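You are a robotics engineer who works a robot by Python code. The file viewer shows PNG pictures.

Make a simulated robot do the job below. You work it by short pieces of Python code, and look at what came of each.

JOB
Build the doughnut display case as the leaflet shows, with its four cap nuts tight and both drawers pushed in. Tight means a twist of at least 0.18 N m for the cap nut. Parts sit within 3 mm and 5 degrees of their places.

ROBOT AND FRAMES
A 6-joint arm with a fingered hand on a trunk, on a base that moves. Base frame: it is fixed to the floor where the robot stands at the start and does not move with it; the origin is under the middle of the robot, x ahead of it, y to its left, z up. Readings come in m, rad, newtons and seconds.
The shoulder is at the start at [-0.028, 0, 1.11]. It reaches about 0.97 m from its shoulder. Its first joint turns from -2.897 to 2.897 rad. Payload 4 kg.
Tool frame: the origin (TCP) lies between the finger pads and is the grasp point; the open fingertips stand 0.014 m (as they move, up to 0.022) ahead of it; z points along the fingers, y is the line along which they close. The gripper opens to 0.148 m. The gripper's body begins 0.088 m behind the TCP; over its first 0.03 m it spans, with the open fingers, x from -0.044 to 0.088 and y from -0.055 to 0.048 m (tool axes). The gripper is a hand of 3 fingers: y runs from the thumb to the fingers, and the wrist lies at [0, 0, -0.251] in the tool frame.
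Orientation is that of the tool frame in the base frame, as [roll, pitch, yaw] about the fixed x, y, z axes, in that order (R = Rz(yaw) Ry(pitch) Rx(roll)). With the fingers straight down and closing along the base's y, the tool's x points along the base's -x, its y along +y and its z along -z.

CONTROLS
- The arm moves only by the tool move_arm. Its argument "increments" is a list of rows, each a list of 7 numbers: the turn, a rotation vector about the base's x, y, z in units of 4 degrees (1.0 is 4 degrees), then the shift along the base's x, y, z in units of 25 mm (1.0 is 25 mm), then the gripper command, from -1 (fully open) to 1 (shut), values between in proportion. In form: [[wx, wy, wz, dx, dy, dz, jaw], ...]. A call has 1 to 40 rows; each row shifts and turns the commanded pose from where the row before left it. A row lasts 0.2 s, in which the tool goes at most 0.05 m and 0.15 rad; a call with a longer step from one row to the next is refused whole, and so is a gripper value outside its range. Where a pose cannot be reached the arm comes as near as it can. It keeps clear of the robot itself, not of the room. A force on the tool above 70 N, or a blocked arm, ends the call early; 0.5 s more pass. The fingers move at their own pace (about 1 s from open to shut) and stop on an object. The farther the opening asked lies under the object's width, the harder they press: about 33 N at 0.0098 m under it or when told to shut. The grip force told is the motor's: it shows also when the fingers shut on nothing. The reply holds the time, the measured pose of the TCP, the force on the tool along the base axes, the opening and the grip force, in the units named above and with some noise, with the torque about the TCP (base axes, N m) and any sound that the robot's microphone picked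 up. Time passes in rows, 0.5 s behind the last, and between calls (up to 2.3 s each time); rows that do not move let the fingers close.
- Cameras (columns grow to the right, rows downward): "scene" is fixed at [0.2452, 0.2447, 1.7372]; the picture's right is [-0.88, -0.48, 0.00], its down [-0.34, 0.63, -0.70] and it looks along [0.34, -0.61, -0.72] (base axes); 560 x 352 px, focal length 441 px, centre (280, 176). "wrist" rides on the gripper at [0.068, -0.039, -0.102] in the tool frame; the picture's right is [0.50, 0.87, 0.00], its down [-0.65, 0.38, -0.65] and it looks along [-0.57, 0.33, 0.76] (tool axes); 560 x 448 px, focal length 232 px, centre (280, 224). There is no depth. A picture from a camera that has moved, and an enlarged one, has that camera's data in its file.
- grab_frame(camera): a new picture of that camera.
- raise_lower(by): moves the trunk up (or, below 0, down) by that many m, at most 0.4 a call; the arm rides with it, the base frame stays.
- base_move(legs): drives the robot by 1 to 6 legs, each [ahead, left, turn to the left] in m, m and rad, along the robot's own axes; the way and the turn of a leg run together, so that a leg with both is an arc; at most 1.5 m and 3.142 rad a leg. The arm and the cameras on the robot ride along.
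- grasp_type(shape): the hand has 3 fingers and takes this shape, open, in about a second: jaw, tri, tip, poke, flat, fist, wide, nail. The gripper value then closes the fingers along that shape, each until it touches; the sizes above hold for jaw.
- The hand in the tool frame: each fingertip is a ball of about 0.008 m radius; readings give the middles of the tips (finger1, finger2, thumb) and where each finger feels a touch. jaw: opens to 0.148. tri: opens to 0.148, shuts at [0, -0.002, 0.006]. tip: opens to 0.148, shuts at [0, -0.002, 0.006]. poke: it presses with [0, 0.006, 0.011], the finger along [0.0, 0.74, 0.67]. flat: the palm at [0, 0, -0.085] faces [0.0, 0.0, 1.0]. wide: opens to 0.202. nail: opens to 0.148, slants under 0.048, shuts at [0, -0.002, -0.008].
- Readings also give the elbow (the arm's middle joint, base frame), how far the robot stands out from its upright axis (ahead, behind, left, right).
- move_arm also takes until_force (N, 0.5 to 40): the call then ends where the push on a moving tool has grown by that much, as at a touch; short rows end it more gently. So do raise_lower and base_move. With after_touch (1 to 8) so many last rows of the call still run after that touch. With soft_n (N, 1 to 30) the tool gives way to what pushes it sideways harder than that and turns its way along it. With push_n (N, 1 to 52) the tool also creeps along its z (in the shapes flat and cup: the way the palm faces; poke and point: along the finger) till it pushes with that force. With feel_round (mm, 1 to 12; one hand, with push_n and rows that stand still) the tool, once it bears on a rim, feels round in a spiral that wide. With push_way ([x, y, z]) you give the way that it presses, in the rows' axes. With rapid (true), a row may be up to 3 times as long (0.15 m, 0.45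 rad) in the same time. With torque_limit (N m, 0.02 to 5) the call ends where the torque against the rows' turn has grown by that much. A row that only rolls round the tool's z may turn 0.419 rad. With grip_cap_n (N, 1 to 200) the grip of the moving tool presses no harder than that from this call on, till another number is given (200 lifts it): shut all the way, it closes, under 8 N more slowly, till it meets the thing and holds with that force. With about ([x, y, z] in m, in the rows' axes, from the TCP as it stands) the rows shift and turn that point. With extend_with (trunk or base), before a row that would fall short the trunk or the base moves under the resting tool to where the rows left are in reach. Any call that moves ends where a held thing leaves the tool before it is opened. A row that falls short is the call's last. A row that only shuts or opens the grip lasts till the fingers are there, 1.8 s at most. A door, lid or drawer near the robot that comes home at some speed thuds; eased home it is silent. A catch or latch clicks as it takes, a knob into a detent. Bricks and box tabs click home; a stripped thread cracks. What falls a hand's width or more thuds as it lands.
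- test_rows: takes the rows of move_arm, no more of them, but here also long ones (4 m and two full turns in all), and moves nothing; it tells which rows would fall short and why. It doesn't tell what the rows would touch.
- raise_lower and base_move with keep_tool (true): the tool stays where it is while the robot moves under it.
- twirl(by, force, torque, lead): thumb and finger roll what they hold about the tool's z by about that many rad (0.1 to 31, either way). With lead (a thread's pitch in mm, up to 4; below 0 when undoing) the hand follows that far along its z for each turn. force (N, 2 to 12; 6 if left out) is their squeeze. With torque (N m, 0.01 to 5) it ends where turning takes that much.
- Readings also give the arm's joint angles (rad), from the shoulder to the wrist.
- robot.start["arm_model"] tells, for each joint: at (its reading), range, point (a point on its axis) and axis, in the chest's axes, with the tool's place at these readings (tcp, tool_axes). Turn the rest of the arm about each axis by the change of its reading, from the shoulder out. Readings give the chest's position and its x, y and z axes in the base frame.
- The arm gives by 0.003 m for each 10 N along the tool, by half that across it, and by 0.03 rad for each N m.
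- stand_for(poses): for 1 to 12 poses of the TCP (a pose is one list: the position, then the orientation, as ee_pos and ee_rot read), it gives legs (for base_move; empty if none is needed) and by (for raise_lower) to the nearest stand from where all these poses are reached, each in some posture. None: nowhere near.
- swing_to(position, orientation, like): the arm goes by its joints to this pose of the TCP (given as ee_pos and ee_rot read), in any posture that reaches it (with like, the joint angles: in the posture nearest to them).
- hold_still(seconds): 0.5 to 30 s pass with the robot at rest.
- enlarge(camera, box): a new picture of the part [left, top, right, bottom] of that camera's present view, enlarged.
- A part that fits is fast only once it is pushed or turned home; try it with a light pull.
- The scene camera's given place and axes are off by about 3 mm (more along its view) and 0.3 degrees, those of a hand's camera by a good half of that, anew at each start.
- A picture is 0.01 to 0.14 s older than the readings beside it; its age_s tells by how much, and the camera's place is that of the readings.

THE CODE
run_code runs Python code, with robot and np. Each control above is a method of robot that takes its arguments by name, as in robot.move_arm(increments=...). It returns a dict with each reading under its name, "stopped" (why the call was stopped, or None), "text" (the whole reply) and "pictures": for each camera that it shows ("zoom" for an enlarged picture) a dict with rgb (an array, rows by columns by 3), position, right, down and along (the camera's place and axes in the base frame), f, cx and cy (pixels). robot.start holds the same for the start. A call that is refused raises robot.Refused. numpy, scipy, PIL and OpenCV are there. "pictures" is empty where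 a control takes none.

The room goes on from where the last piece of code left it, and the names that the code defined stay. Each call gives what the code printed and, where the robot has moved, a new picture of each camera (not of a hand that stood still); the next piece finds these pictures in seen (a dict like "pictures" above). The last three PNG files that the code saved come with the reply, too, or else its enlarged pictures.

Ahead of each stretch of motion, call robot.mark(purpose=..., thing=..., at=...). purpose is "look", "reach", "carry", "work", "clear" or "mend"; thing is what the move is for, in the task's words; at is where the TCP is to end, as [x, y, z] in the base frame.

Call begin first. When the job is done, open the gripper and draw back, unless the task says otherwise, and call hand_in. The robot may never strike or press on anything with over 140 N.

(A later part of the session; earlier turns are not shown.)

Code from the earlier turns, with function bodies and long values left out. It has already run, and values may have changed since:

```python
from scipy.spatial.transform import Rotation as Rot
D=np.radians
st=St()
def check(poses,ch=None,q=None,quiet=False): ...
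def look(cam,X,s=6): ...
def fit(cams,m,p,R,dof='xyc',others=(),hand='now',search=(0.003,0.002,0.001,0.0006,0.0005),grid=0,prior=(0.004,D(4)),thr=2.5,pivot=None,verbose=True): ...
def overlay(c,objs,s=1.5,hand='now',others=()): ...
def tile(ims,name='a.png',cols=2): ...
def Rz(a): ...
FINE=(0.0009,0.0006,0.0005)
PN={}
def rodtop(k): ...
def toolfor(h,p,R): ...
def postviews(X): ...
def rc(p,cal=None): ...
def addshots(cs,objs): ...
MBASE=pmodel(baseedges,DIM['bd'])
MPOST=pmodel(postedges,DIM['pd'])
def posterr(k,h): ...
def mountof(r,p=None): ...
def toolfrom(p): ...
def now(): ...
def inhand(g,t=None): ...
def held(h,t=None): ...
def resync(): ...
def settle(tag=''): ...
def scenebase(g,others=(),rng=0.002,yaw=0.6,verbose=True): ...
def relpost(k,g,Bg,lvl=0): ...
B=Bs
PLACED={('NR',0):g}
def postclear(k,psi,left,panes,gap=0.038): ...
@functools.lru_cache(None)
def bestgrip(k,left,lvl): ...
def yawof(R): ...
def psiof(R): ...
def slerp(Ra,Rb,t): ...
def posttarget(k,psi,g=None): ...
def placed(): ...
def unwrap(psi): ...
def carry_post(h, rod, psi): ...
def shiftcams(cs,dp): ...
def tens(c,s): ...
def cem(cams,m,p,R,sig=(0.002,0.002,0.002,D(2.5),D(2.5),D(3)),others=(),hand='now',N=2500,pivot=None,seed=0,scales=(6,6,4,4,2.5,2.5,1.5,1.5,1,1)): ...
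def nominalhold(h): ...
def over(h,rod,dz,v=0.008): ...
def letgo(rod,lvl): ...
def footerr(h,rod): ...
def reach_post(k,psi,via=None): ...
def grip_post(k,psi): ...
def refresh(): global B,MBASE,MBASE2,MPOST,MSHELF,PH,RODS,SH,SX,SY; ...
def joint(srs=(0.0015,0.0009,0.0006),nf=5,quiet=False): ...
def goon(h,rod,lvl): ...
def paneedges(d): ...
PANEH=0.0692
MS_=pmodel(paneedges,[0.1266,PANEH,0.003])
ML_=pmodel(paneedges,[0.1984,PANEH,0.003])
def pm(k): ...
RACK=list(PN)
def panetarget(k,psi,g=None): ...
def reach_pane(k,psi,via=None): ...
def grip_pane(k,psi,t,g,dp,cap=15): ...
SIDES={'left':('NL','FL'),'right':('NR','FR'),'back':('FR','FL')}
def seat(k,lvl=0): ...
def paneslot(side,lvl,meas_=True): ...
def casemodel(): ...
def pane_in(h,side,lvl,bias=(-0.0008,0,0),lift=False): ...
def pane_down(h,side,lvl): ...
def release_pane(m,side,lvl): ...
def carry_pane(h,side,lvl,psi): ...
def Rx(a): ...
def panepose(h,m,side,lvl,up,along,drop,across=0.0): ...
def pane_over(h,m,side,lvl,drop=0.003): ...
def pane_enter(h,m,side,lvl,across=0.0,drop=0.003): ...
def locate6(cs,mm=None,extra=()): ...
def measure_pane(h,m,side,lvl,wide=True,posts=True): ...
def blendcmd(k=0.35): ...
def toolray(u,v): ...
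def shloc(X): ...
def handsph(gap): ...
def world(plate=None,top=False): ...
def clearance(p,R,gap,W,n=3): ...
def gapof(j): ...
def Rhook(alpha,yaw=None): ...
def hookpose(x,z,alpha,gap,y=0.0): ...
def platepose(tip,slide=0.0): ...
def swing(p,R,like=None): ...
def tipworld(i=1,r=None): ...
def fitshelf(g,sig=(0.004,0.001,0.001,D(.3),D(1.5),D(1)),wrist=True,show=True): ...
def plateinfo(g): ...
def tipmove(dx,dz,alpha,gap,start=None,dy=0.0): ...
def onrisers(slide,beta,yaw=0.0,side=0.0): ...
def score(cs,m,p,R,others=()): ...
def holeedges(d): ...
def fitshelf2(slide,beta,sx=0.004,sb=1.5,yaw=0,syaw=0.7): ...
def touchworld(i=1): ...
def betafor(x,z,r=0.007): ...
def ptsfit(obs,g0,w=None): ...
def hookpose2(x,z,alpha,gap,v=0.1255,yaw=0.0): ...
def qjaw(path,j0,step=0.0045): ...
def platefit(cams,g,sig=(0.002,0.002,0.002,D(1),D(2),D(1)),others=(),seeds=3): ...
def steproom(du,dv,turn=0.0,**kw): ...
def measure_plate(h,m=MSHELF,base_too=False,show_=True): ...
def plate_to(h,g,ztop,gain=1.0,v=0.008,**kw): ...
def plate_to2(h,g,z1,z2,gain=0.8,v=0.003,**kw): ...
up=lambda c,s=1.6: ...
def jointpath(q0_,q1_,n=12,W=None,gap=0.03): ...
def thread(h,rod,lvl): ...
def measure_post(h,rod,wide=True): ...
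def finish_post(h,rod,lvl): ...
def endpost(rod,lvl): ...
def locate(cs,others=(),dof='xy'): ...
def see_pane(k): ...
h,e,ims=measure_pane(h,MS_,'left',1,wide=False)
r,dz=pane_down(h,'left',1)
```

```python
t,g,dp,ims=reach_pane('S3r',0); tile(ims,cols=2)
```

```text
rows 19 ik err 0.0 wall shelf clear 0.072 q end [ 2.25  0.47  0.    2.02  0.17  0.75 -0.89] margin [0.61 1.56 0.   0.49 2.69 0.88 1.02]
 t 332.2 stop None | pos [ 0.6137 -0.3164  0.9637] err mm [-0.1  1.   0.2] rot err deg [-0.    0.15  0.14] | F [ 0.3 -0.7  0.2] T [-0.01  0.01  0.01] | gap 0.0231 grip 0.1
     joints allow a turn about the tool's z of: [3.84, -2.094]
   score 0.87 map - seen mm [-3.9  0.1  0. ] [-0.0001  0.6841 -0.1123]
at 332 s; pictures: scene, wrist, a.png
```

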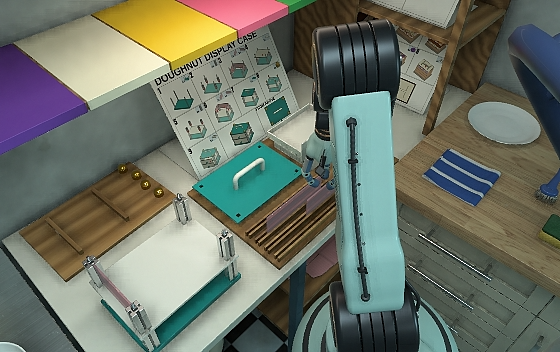

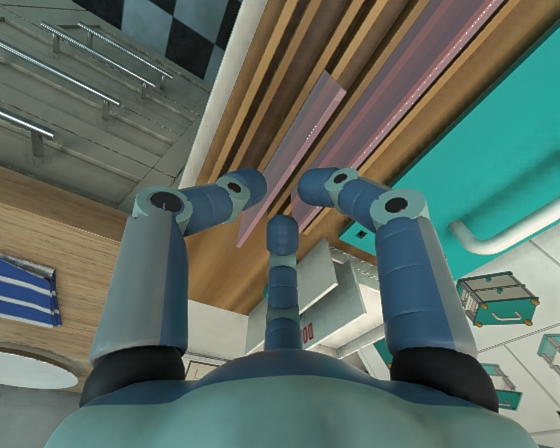

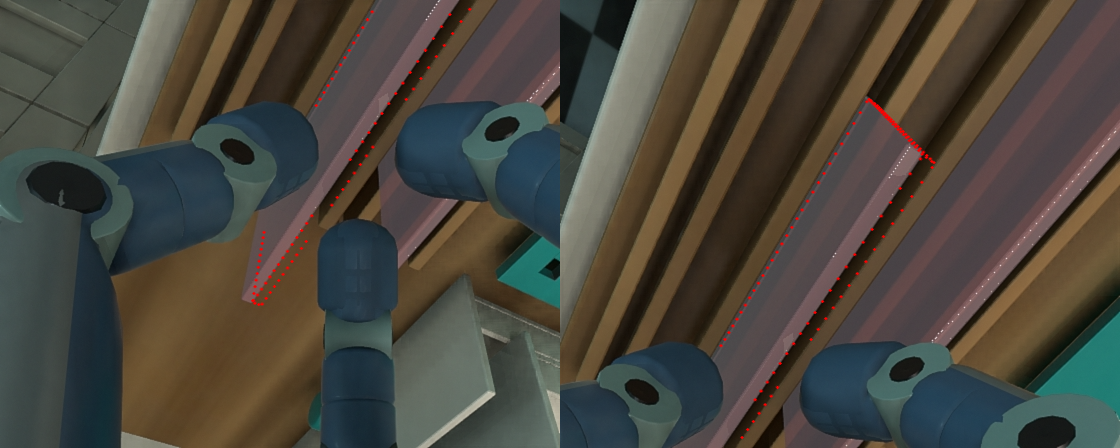

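```python
k='S3r'; cs=[look('wrist',PN[k][0]+[0,s*PN[k][1]*0.33,-0.015],2.5) for s in (-1,1)]; t=now(); oth=[(pm(j),PN[j][0],Rz(PN[j][2])) for j in RACK if j!=k]
g=fit(cs,pm(k),PN[k][0]+[0.0009,0,0],Rz(PN[k][2]),dof='xyc',others=oth,search=FINE); dp=PN[k][0]-g[0]; print(dp,score(cs,pm(k),*g,oth))
im0=[overlay(c,[(pm(k),*g)],1.0,others=oth) for c in cs]
assert abs(dp[0]+0.0009)<0.001
h,ims=grip_pane(k,0,t,g,dp,18); tile(im0+ims,cols=2)
```

```text
fit p [ 0.6111 -0.3172  0.9395] rot [ 0.    0.   -0.18] moved [-0.   0.2  0. ] | n [(57, 82), (99, 123)] med mm 0.201 inl 0.54
[-0.0009 -0.0002  0.    ] 0.7414634146341463
 t 334.0 stop None | pos [ 0.616  -0.3196  0.9337] err mm [ 2.2 -2.1 -1.8] rot err deg [ 0.06 -0.21 -0.15] | F [ 0.2  0.6 -0.3] T [-0.01  0.03  0.02] | gap 0.0231 grip 0.1
     joints allow a turn about the tool's z of: [3.84, -2.094]
 t 335.1 stop None | pos [ 0.616  -0.3198  0.9336] err mm [ 2.3 -2.3 -1.9] rot err deg [ 0.06 -0.21 -0.15] | F [-0.6  0.3  0.4] T [0.   0.03 0.02] | gap 0.0029 grip 18.8
     mean force: [-0.31, -0.16, -0.03] / touch: [[0.004, 0.0009, 0.005], [-0.0024, 0.0009, 0.0047], [-0.0001, -0.0044, 0.0067]] / joints allow a turn about the tool's z of: [3.84, -2.094]
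[[0.006, 0.0047, 0.0044], [-0.0059, 0.0039, 0.006], [0.0003, -0.0109, 0.0064]]
fit p [ 0.6117 -0.3177  0.9402] rot [-0.19  0.09  0.02] moved [-0.3  0.1  0. ] | n [(49, 92), (100, 121)] med mm 0.066 inl 0.91
   in hand [ 0.0009 -0.0033 -0.0065]
at 335 s; pictures: scene, wrist, a.png
```

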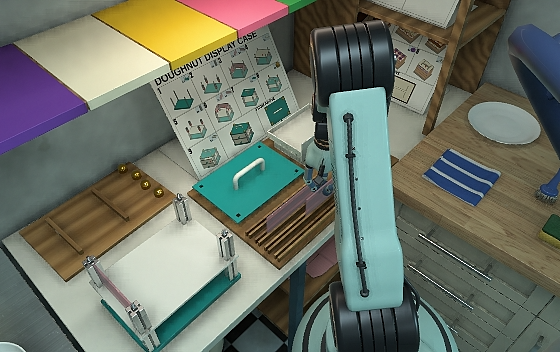

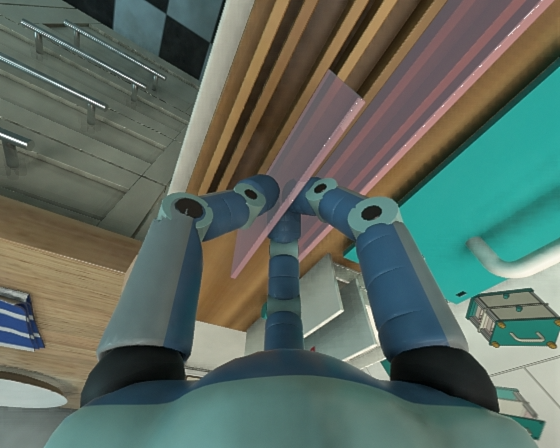

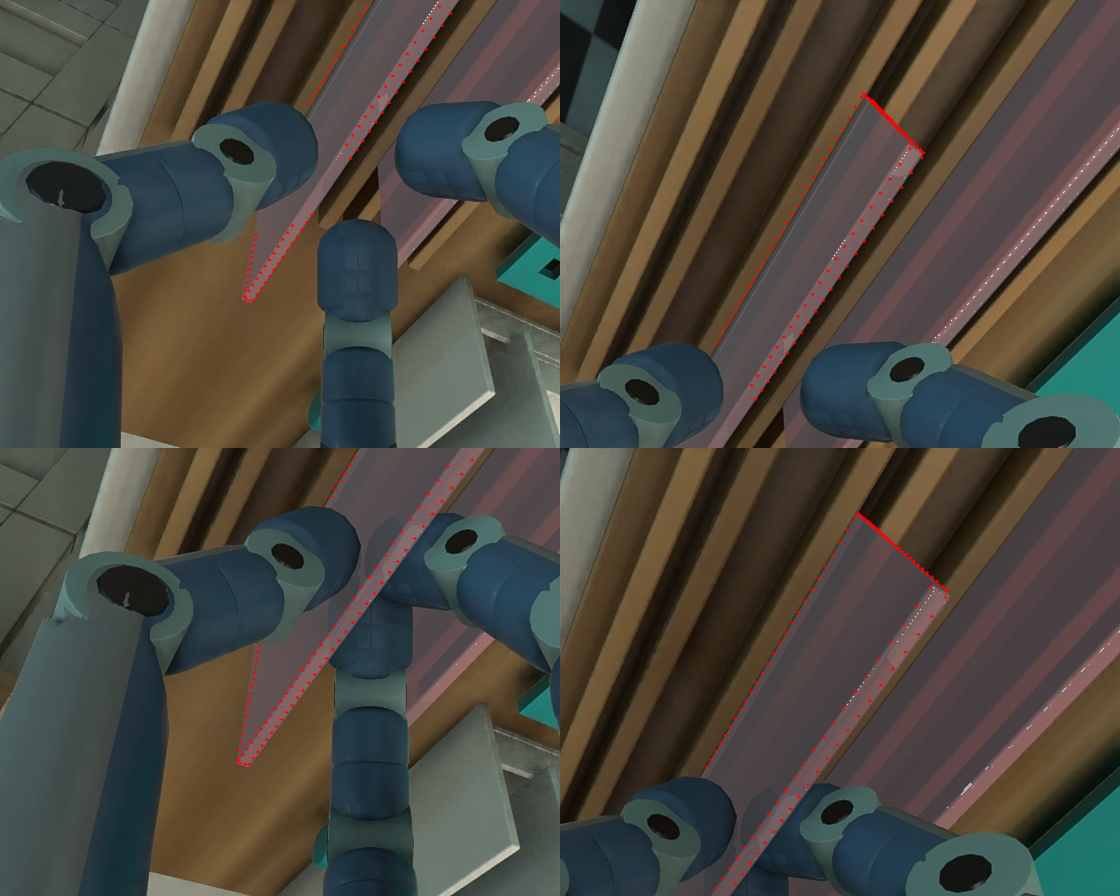

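```python
h=carry_pane(h,'right',1,-90)
h,e,ims=measure_pane(h,MS_,'right',1); tile(ims,cols=2)
```

```text
rows 18 ik err 0.0 wall shelf clear 0.037 q end [1.55 0.1  0.   1.93 0.16 1.11 1.42] margin [0.6  1.53 0.   0.54 2.69 0.82 1.57]
 t 339.1 stop None | pos [ 0.6992 -0.0146  1.1021] err mm [ 2.6 -1.6 -1.2] rot err deg [-0.15  0.52 -0.19] | F [ 0.1 -0.1 -1. ] T [ 0.01 -0.02  0.01] | gap 0.0025 grip 18.3
     touch: [-, -, [0.0004, -0.0047, 0.0065]] / joints allow a turn about the tool's z of: [1.571, -4.363]
   wrist place error mm [ 0.65  2.82 -1.03] [-0.96 -0.02 -0.11]
   post NR offset mm [0.86 0.27] yaw 0.14
   post FR offset mm [ 0.25 -0.45] yaw -0.21
fit p [ 0.6998 -0.0098  1.1085] rot [ -1.13  -1.08 -88.62] moved [ 0.  -0.2  0.2] | n [(28, 106), (91, 112), (109, 138), (112, 151)] med mm 0.236 inl 0.59
   in hand [ 0.0007 -0.0014 -0.0074] foot corners - groove mm (across, along, up) [[0.29, 1.83, 20.71], [-0.77, 1.83, 20.6]] tilt [-0.04 -1.41  0.48]
at 339 s; pictures: scene, wrist, a.png
```

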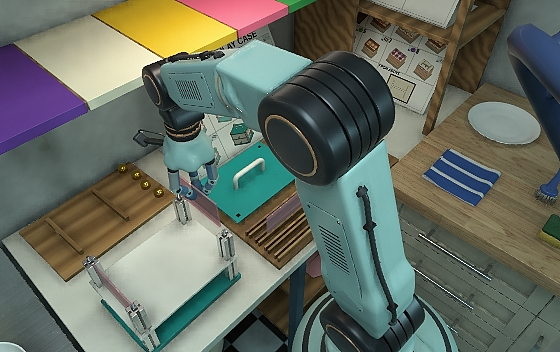

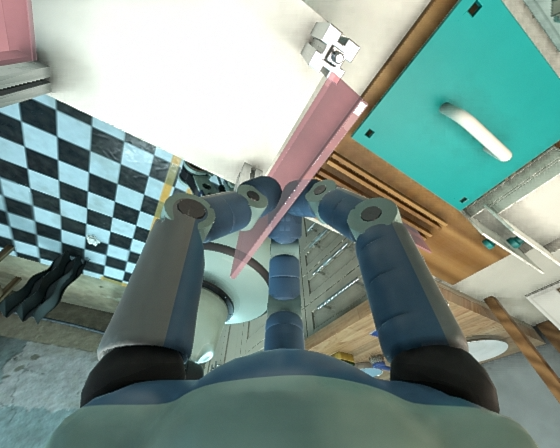

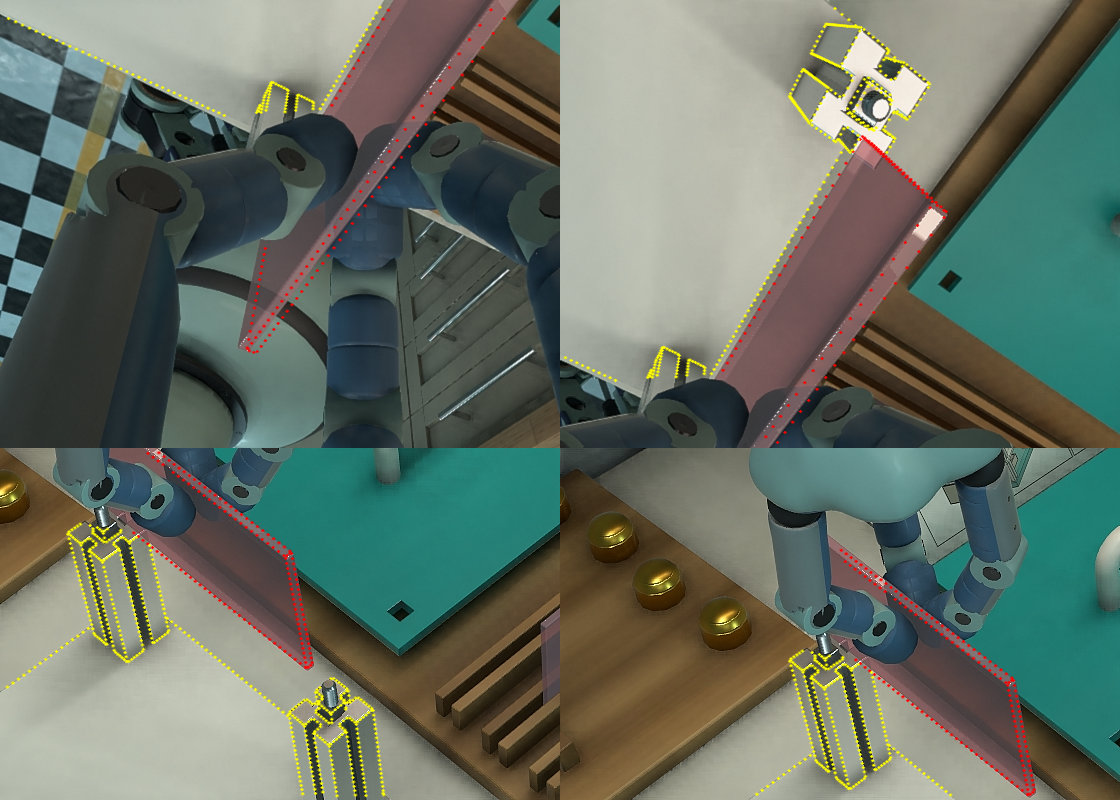

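```python
r=pane_over(h,MS_,'right',1)
h,e,ims=measure_pane(h,MS_,'right',1,wide=True); tile(ims,cols=2)
```

```text
t 340.6 stop None | pos [ 0.698  -0.0155  1.0873] err mm [-0.6 -2.3  0.9] rot err deg [ 0.83 -0.4   0.26] | F [-0.  -0.2 -0.4] T [-0.02  0.01  0.02] | gap 0.0025 grip 18.2
     touch: [-, -, [0.0001, -0.0052, 0.0064]] / joints allow a turn about the tool's z of: [1.571, -4.363]
   wrist place error mm [ 0.27  2.37 -0.08] [-0.4   0.01 -0.04]
   post NR offset mm [0.72 0.35] yaw -0.01
   post FR offset mm [ 0.25 -0.46] yaw -0.05
fit p [ 0.6994 -0.0118  1.094 ] rot [ -1.63   1.54 -89.57] moved [-0. -0.  0.] | n [(60, 106), (102, 113), (136, 144), (136, 151)] med mm 0.18 inl 0.67
   in hand [ 0.0006 -0.0021 -0.0069] foot corners - groove mm (across, along, up) [[-0.33, -0.94, 8.41], [0.61, -1.03, 3.95]] tilt [-2.02 -0.05 -0.42]
at 341 s; pictures: scene, wrist, a.png
```

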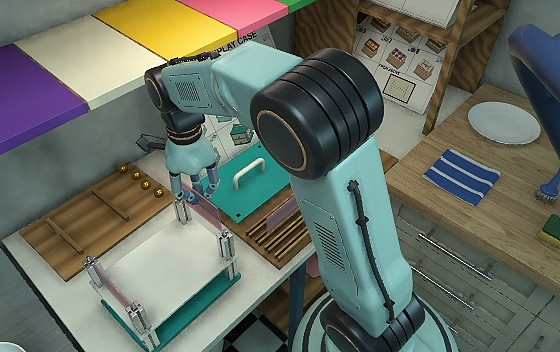

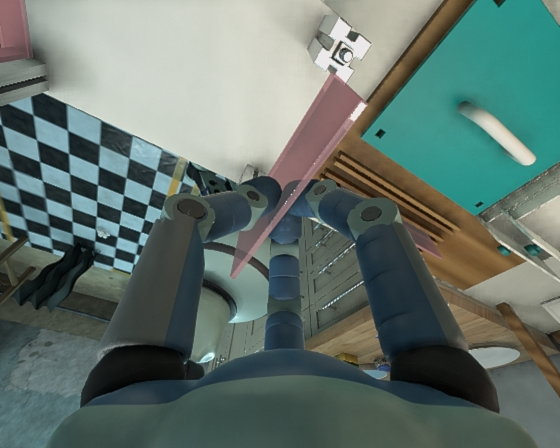

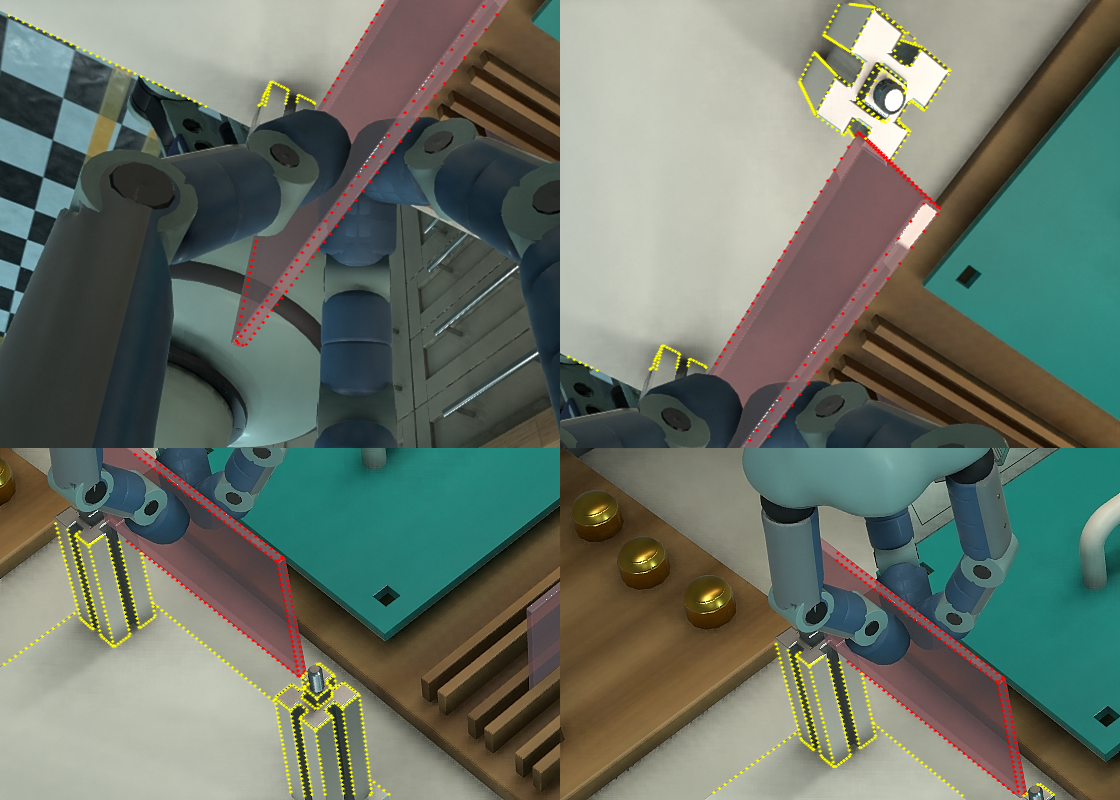

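```python
blendcmd(0.25)
r=pane_enter(h,MS_,'right',1)
h,e,ims=measure_pane(h,MS_,'right',1,wide=False); tile(ims,cols=2)
```

```text
t 342.9 stop None | pos [ 0.6965 -0.0166  1.0676] err mm [-0.5 -2.8 -0.3] rot err deg [ 0.78  0.19 -0.06] | F [ 0.5  0.3 -0.6] T [ 0.01 -0.02  0.01] | gap 0.0025 grip 17.6
     touch: [-, -, [-0.0001, -0.0053, 0.0056]] / joints allow a turn about the tool's z of: [1.571, -4.363]
   wrist place error mm [-1.18  2.8  -0.93] [-0.66 -0.28  0.13]
   post NR offset mm [0.04 0.22] yaw -0.22
   post FR offset mm [ 0.26 -0.57] yaw 0.16
fit p [ 0.6964 -0.0125  1.0746] rot [  1.23  -0.96 -88.52] moved [-0.7  0.5  1.2] | n [(74, 107), (83, 106), (76, 123), (81, 131)] med mm 0.122 inl 0.73
   in hand [-0.0001 -0.0026 -0.0081] foot corners - groove mm (across, along, up) [[1.05, 0.52, -14.82], [-0.32, 0.47, -11.72]] tilt [1.4  0.16 0.62]
at 343 s; pictures: scene, wrist, a.png
```

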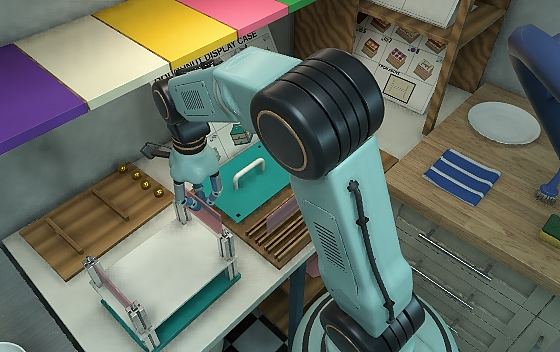

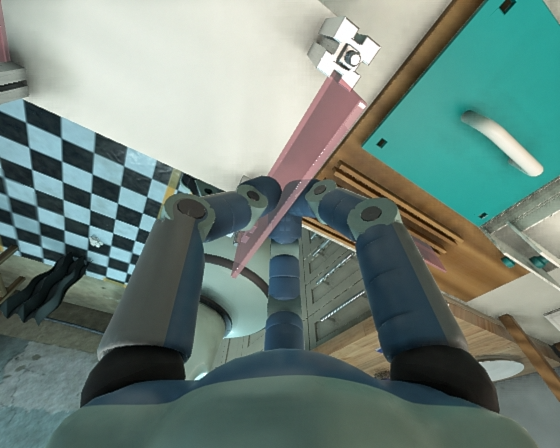

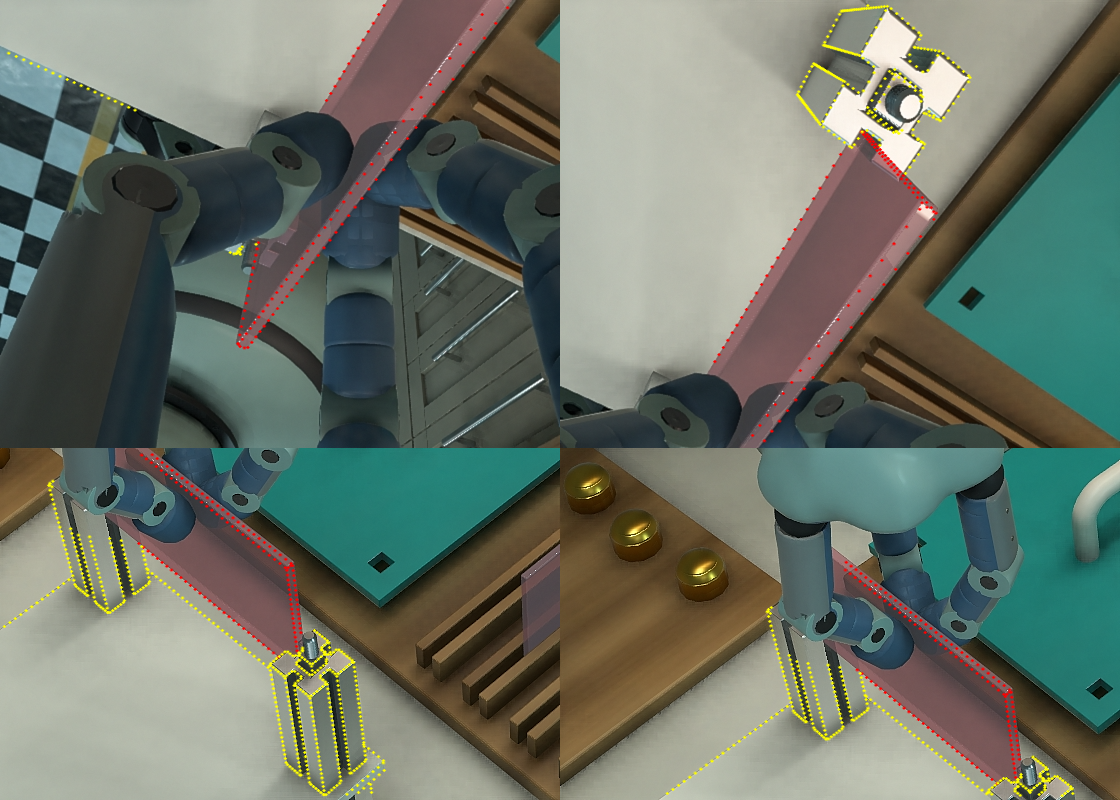

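```python
r,dz=pane_down(h,'right',1)
if dz<0.003:
    release_pane(MS_,'right',1)
    c,R=paneslot('right',1); cs=[look('scene',c+R@[0,s*0.05,-0.03],6) for s in (-1,)]+[look('wrist',c+R@[0,0.05,-0.01],3)]
    im0=[overlay(c_,[(MS_,c,R)],1.0,others=[(MPOST,*x) for x in PLACED.values()]) for c_ in cs]; tile(im0,cols=2)
```

```text
t 346.0 stop stopped in row 13: the force on the tool changed by as much as was asked; the commanded pose now lies on the row's line, as far along as the tool got | pos [ 0.6971 -0.0165  1.0127] err mm [ 0.3 -2.   6.2] rot err deg [ 0.57 -0.12 -0.13] | F [0.2 0.1 1.3] T [ 0.01 -0.02  0.02] | gap 0.003 grip 18.2
     touch: [-, -, [-0.0001, -0.0047, 0.0059]] / joints allow a turn about the tool's z of: [1.571, -4.363] / stopped in row 13: the force on the tool changed by as much as was asked; the commanded pose now lies on the row's line, as far along as the tool got
   pane above seat mm [-0.5 -0.4  0.9]
 t 347.1 stop None | pos [ 0.6972 -0.0166  1.0122] err mm [ 0.  -0.1 -0.5] rot err deg [0. 0. 0.] | F [ 0.5 -0.6  0.6] T [-0.01  0.01  0.  ] | gap 0.0218 grip 0.1
     mean force: [0.16, 0.17, 0.95] / joints allow a turn about the tool's z of: [1.571, -4.363]
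at 347 s; pictures: scene, wrist, a.png
```

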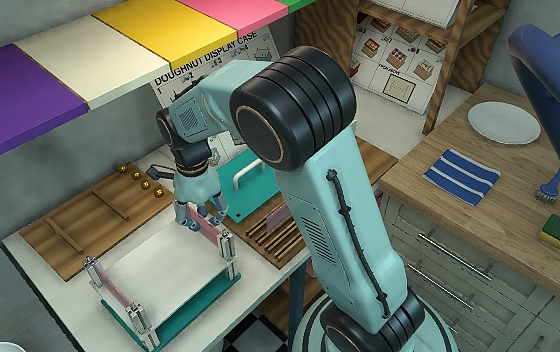

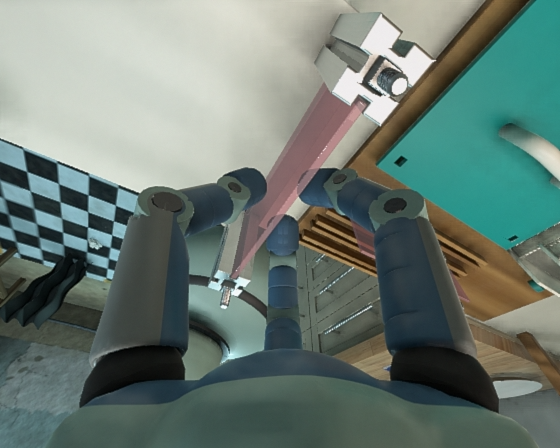

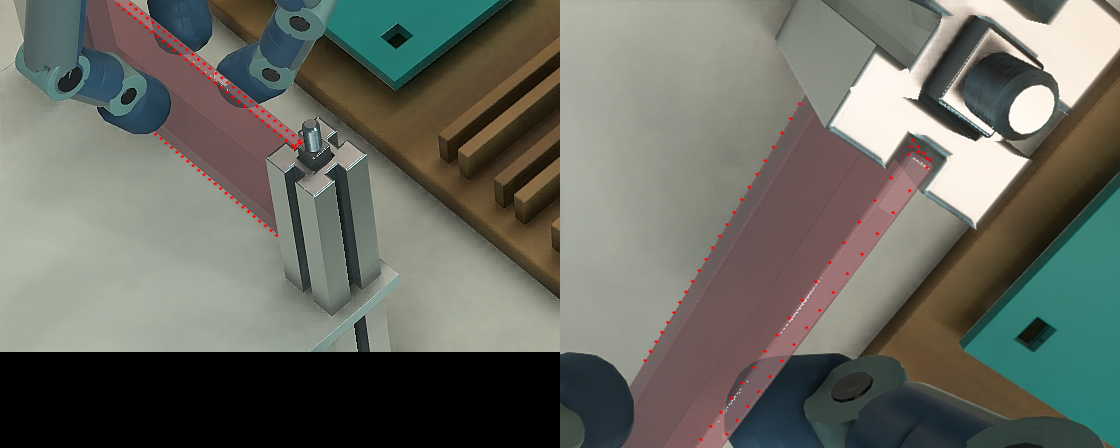

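```python
t,g,dp,ims=reach_pane('L2',0); tile(ims,cols=2)
```

```text
rows 17 ik err 0.0 wall shelf clear 0.069 q end [ 2.08  0.41  0.    2.07  0.19  0.74 -0.74] margin [0.78 1.59 0.   0.49 2.67 0.94 1.6 ]
 t 350.8 stop None | pos [ 0.6439 -0.2484  0.9631] err mm [-1.9 -0.5 -0.4] rot err deg [ 0.11 -0.03 -0.24] | F [ 0.3  0.3 -0.2] T [0.   0.03 0.02] | gap 0.0216 grip 0.1
     joints allow a turn about the tool's z of: [3.665, -2.269]
   score 0.78 map - seen mm [-1.1 -0.4  0. ] [ 0.0002 -0.5199 -0.0523]
at 351 s; pictures: scene, wrist, a.png
```

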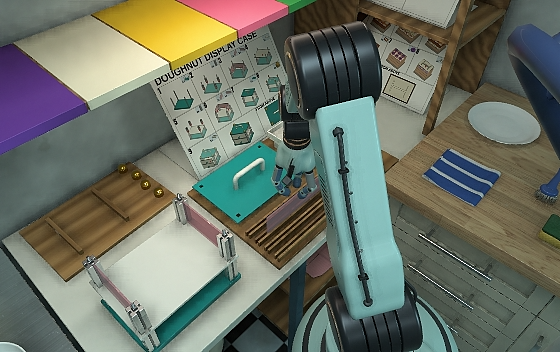

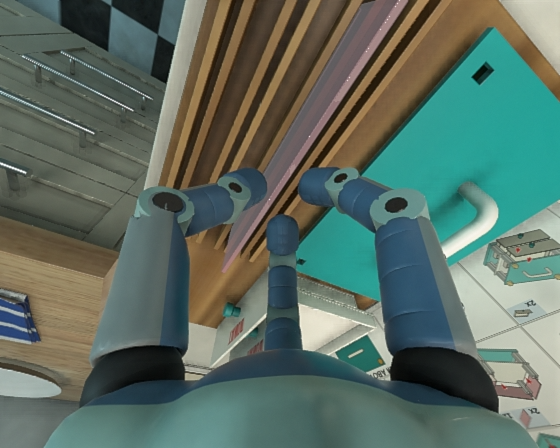

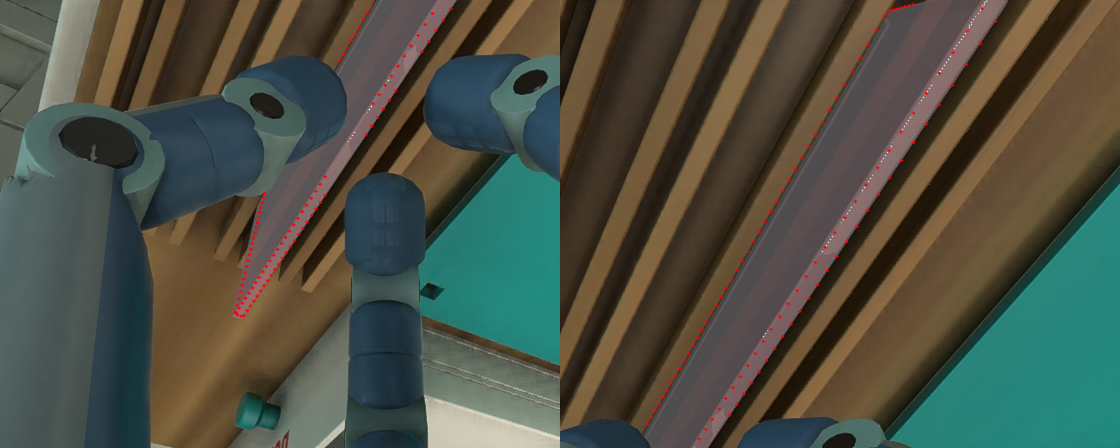

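```python
h,im0=grip_pane('L2',0,t,g,dp,18)
h=carry_pane(h,'back',1,0)
h,e,ims=measure_pane(h,ML_,'back',1); tile(ims,cols=2)
```

```text
t 352.5 stop None | pos [ 0.6486 -0.2488  0.9358] err mm [ 2.8 -0.9  0.3] rot err deg [-0.17 -0.44  0.28] | F [ 0.1 -0.2 -0.6] T [0.   0.   0.01] | gap 0.0216 grip 0.0
     joints allow a turn about the tool's z of: [3.665, -2.269]
 t 353.6 stop None | pos [ 0.6487 -0.2488  0.936 ] err mm [ 2.9 -0.9  0.5] rot err deg [-0.17 -0.44  0.28] | F [-1.  -0.3 -1. ] T [ 0.02  0.01 -0.02] | gap 0.0039 grip 13.3
     mean force: [-0.22, -0.11, 0.39] / touch: [[0.0051, -0.0008, 0.0062], [-0.0059, 0.0003, 0.0053], [-0.0006, -0.0062, 0.0048]] / joints allow a turn about the tool's z of: [3.665, -2.269]
[[0.0067, 0.005, 0.0072], [-0.0081, 0.0046, 0.0064], [-0.0003, -0.0132, 0.0058]]
fit p [ 0.6437 -0.2493  0.9396] rot [ 0.01 -0.76 -0.07] moved [ 0.2 -2.2  0. ] | n [(77, 104), (76, 91)] med mm 0.066 inl 0.82
   in hand [-0.0023 -0.0035 -0.0032]
rows 17 ik err 0.0 wall shelf clear 0.015 q end [1.31 0.29 0.   1.61 0.15 1.21 0.11] margin [0.76 1.59 0.   0.48 2.66 0.75 2.26]
 t 357.4 stop None | pos [0.7681 0.1022 1.1068] err mm [-0.3  2.2  0.2] rot err deg [-0.2  -0.22  0.12] | F [-1.3  0.1 -0.8] T [-0.04 -0.01 -0.03] | gap 0.0014 grip 17.7
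     touch: [-, -, [0.0, -0.005, 0.0058]] / joints allow a turn about the tool's z of: [2.793, -3.142]
   wrist place error mm [-2.89 -1.02  0.01] [ 0.3  -0.44  0.07]
   post FR offset mm [ 0.08 -0.57] yaw 0.55
   post FL offset mm [ 0.3  -0.45] yaw 0.14
fit p [0.7641 0.1037 1.1119] rot [ 0.73 -1.12  1.59] moved [ 0.1 -0.1  0.1] | n [(92, 110), (70, 91), (127, 129), (141, 149)] med mm 0.076 inl 0.84
   in hand [ 0.0005 -0.0028 -0.0058] foot corners - groove mm (across, along, up) [[-0.72, 7.59, 22.79], [-2.38, 7.57, 25.27]] tilt [ 0.72 -1.12  0.47]
at 357 s; pictures: scene, wrist, a.png
```

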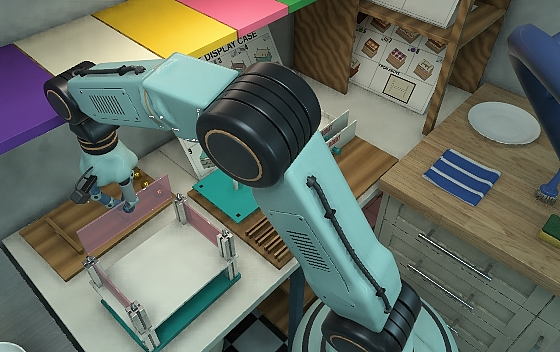

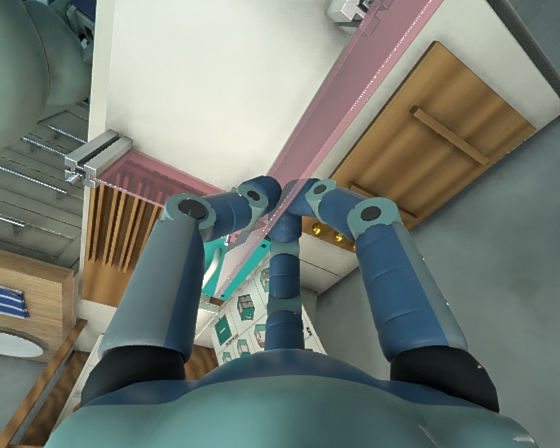

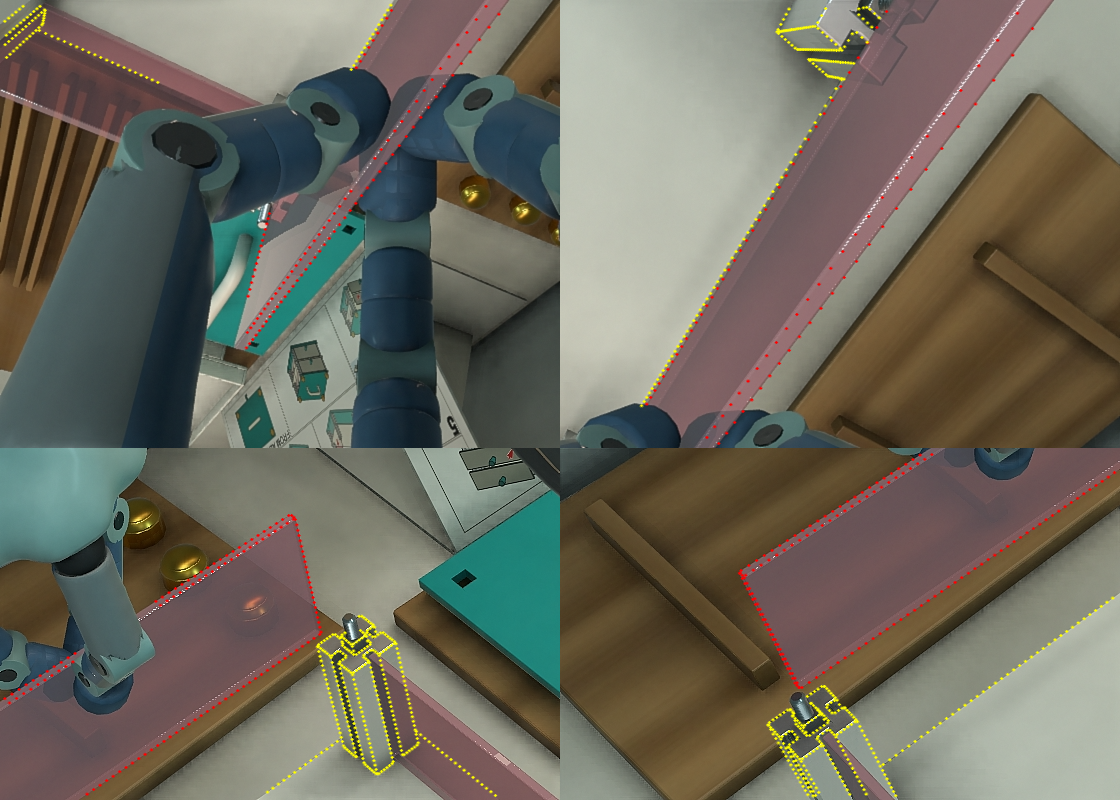

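```python
a=panepose(h,ML_,'back',1,0.006,-0.0015,0.003); w,cl,q=check([(*a,1)]); assert cl>0.004
r=pane_over(h,ML_,'back',1)
h,e,ims=measure_pane(h,ML_,'back',1,wide=False); tile(ims,cols=2)
```

```text
rows 1 ik err 0.0 wall shelf clear 0.012 q end [1.29 0.32 0.   1.63 0.1  1.18 0.14] margin [1.57 1.74 0.   0.94 2.76 0.83 2.86]
 t 358.9 stop None | pos [0.7731 0.0941 1.0874] err mm [ 3.1 -2.9 -0.6] rot err deg [-0.2   0.55 -0.02] | F [ 0.4 -0.4  0. ] T [-0.02 -0.01 -0.01] | gap 0.0014 grip 18.4
     touch: [-, -, [-0.0001, -0.005, 0.0059]] / joints allow a turn about the tool's z of: [2.793, -3.142]
   wrist place error mm [ 6.54 -0.1  -0.21] [ 0.1   0.52 -0.4 ]
   post FR offset mm [-0.01 -0.54] yaw 0.54
   post FL offset mm [ 0.58 -0.49] yaw 0.28
fit p [0.773  0.0945 1.0928] rot [-1.19  0.99  0.81] moved [-0.3 -1.2  0.4] | n [(119, 130), (76, 90), (74, 134), (96, 148)] med mm 0.145 inl 0.75
   in hand [-0.0007 -0.0032 -0.0061] foot corners - groove mm (across, along, up) [[4.12, -4.11, 7.01], [4.74, -4.16, 2.93]] tilt [-1.18  1.   -0.19]
at 359 s; pictures: scene, wrist, a.png
```

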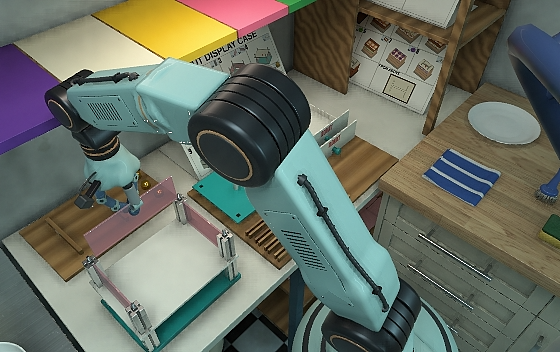

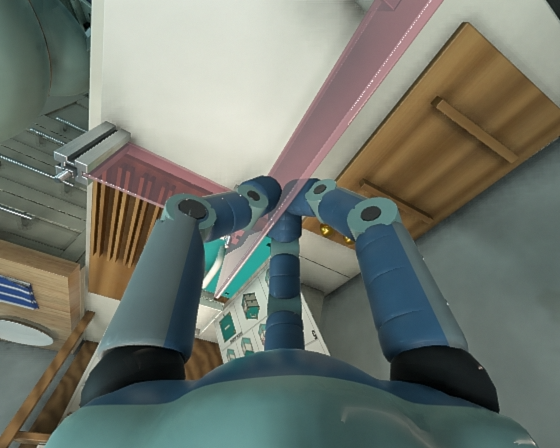

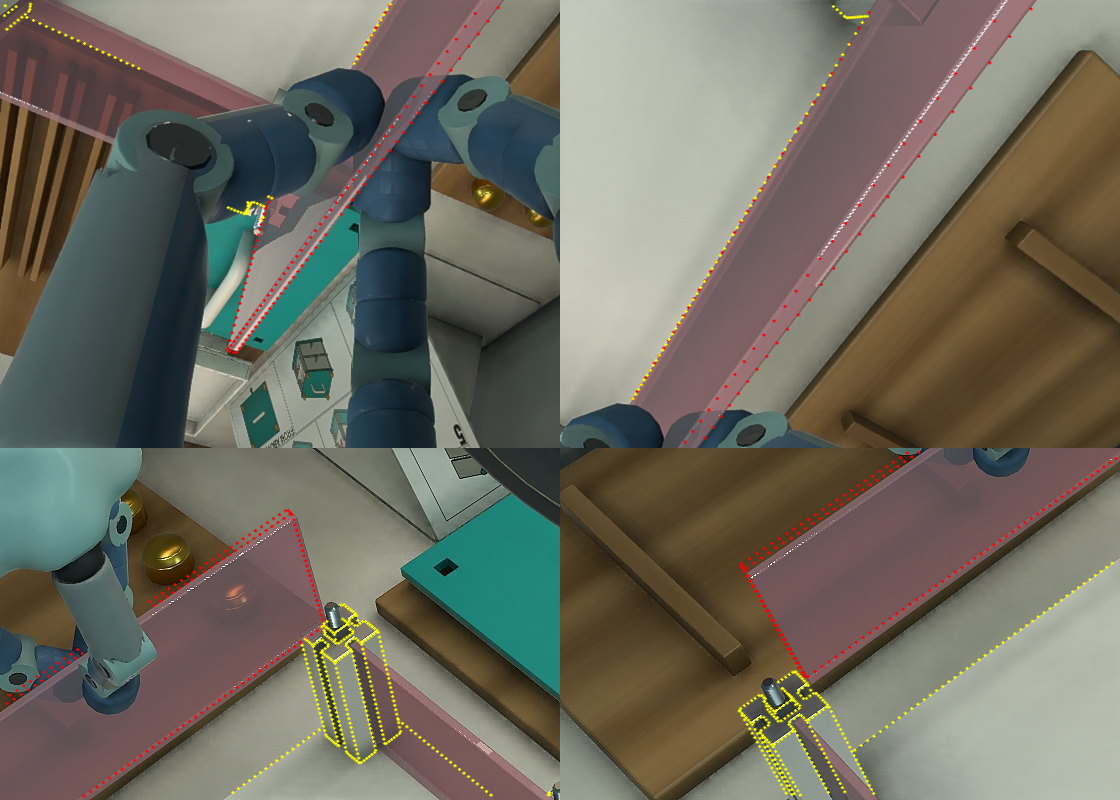

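```python
hprev=(np.array([0.0005,-0.0028,-0.0058]),h[1]); pc,Rc=st.pc.copy(),st.Rc.copy()
def locate6(cs,mm=None,extra=(),chk=None):
    cw=[c for c in cs if c['kind']=='wrist']; mm=mm or casemodel(); o=cw[0]['o'].copy(); pv=B[1].T@(o-B[0]); best=None
    for seed in range(4):
        gb=cem(cw,mm,*B,sig=(0.0013,0.0013,0.001,D(0.12),D(0.12),D(0.12)),N=1200,pivot=pv,others=extra,seed=seed,scales=(6,6,4,4,2.5,2.5,1.5,1.5,1,1)[seed%2*2:])
        gb=fit(cw,mm,*gb,dof='xyzabc',search=FINE,verbose=False,prior=(0.001,D(0.05)),pivot=pv,others=extra)
        d=np.linalg.norm(B[1]@gb[1].T@(o-gb[0])+B[0]-o); s=score(cw,mm,*gb,extra)-0.01*(d/0.002)**2
        if best is None or s>best[0]: best=(s,gb)
    gb=best[1]; dR=B[1]@gb[1].T; T=lambda X:dR@(X-gb[0])+B[0]
    for c in cw: c['o']=T(c['o']); c['R']=dR@c['R']
    print('   wrist place error mm',np.round((T(o)-o)*1000,2),np.round(np.degrees(Rot.from_matrix(dR).as_rotvec()),2),'score',round(best[0],2))
    return lambda t:(T(t[0]),dR@t[1])
def measure_pane(h,m,side,lvl,wide=True,posts=False,more=('NR',)):
    t=now(); g=held(h,t); L=np.abs(m['pts'][:,1]).max(); a,b=SIDES[side]
    cs=[look('wrist',g[0]+g[1]@[0,s*L*0.75,-0.04],2.3) for s in (-1,1)]+[look('scene',g[0]+g[1]@[0,s*L*0.8,-0.05],5) for s in (-1,1)]
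    cs+=[look('wrist',seat(k,lvl)+[0,0,-0.02],4) for k in (a,b)+tuple(more)]+[rc(robot.grab_frame(camera='wrist')['pictures']['wrist'])]
    mm=casemodel(); Tf=locate6(cs,mm); t=Tf(t); g=held(h,t)
    oth=[(MBASE,*B)]+[(MPOST,*x) for x in PLACED.values()]
    if wide: g=cem(cs[:4],m,*g,sig=(0.001,0.001,0.001,D(1.2),D(1.5),D(1.2)),others=oth)
    g=fit(cs[:4],m,*g,dof='xyzabc',search=FINE,others=oth)
    h=inhand(g,t); st.pc,st.Rc=st.p.copy(),st.R.copy(); st.p,st.R=t; c,R=paneslot(side,lvl)
    e=[R.T@(g[0]+g[1]@[0,s*L,-PANEH]-(c+R@[0,s*L,0])) for s in (-1,1)]
    print('   in hand',h[0],'foot corners - groove mm (across, along, up)',np.round(np.array(e)*1000,2).tolist(),'tilt',np.round(np.degrees(Rot.from_matrix(R.T@g[1]).as_rotvec()),2))
    return h,np.array(e),[overlay(c_,[(m,*g),(mm,*B)],1.0) for c_ in cs[:4]+cs[-2:]]
st.p,st.R=pc,Rc
h,e,ims=measure_pane(hprev,ML_,'back',1,wide=True); tile(ims,cols=3)
```

```text
wrist place error mm [ 2.17  0.79 -0.68] [-0.08  0.06 -0.14] score 0.81
fit p [0.7696 0.0949 1.0921] rot [-1.6   0.33  1.11] moved [ 0.1 -0.1  0.2] | n [(126, 127), (90, 91), (125, 133), (141, 148)] med mm 0.084 inl 0.73
   in hand [-0.0011 -0.0032 -0.0054] foot corners - groove mm (across, along, up) [[2.08, -4.17, 7.06], [1.7, -4.25, 1.53]] tilt [-1.6   0.35  0.1 ]
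at 359 s; pictures: a.png
```

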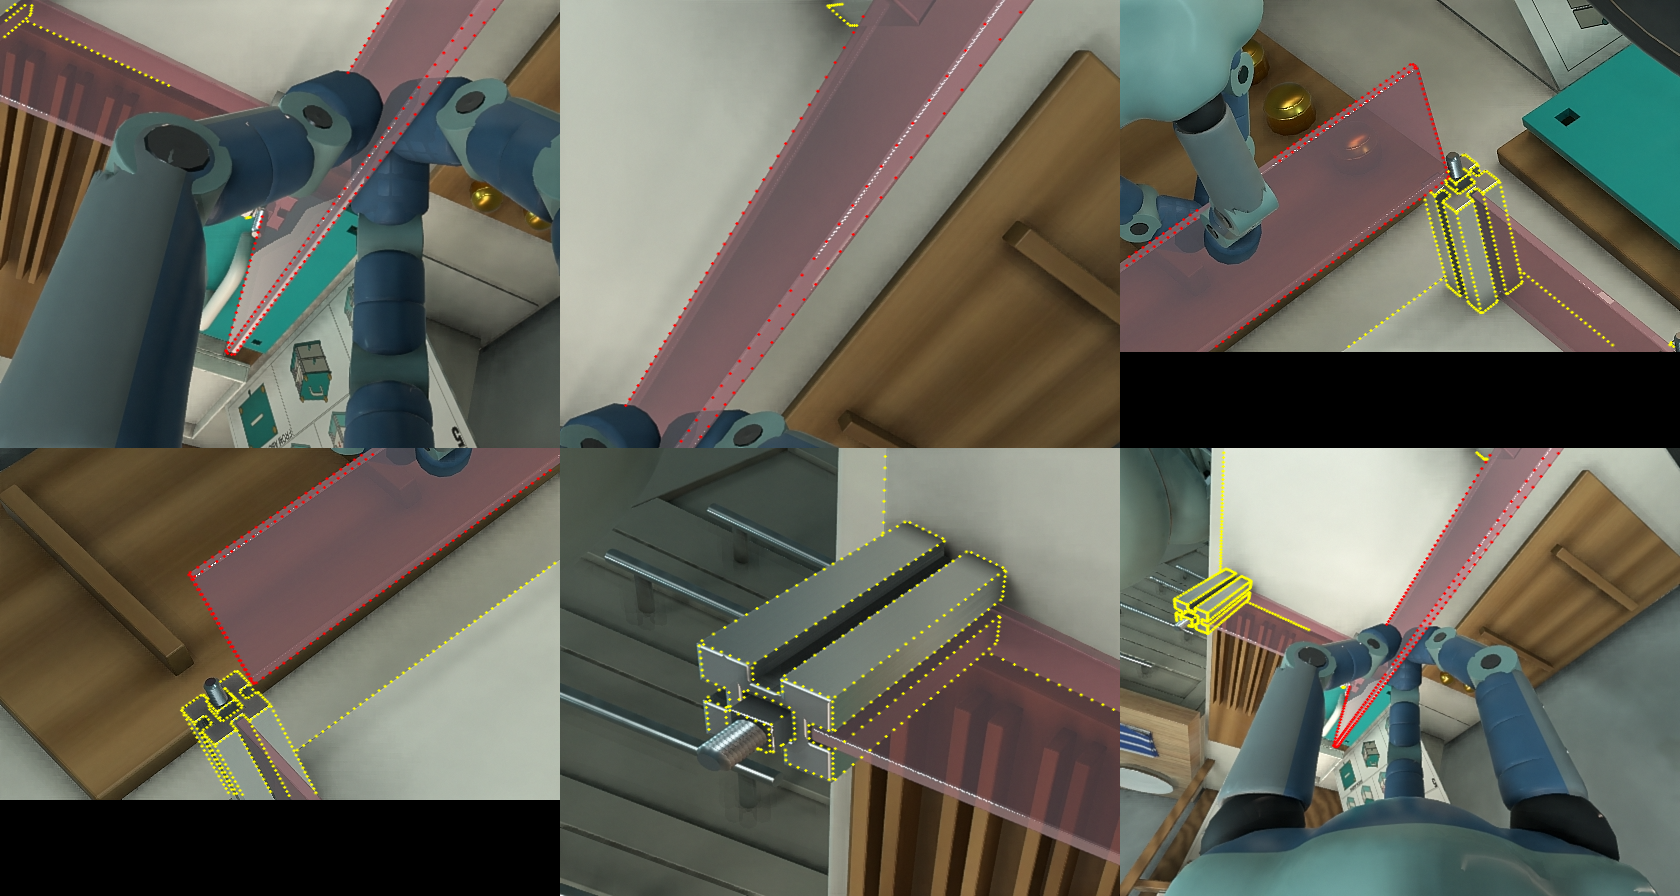

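```python
blendcmd(0.25)
r=pane_enter(h,ML_,'back',1)
h,e,ims=measure_pane(h,ML_,'back',1,wide=True); tile(ims[:4],cols=2)
```

```text
t 361.1 stop stopped in row 9: the force on the tool changed by as much as was asked; the commanded pose now lies on the row's line, as far along as the tool got | pos [0.7714 0.0979 1.078 ] err mm [1.1 0.1 8.6] rot err deg [-0.89 -0.01  0.2 ] | F [-0.3  1.1  1.2] T [-0.05 -0.   -0.02] | gap 0.0014 grip 18.1
     touch: [-, -, [-0.0005, -0.005, 0.0058]] / joints allow a turn about the tool's z of: [2.793, -3.142] / stopped in row 9: the force on the tool changed by as much as was asked; the commanded pose now lies on the row's line, as far along as the tool got
   wrist place error mm [-0.54  0.17 -1.44] [-0.08 -0.   -0.02] score 0.85
fit p [0.7685 0.0994 1.0819] rot [-3.84  0.38  1.32] moved [ 0.2  0.1 -0.2] | n [(117, 127), (93, 97), (133, 133), (135, 142)] med mm 0.154 inl 0.72
   in hand [-0.0004 -0.003  -0.0047] foot corners - groove mm (across, along, up) [[1.29, -2.12, 0.86], [0.14, -2.57, -12.4]] tilt [-3.84  0.41  0.32]
at 361 s; pictures: scene, wrist, a.png
```

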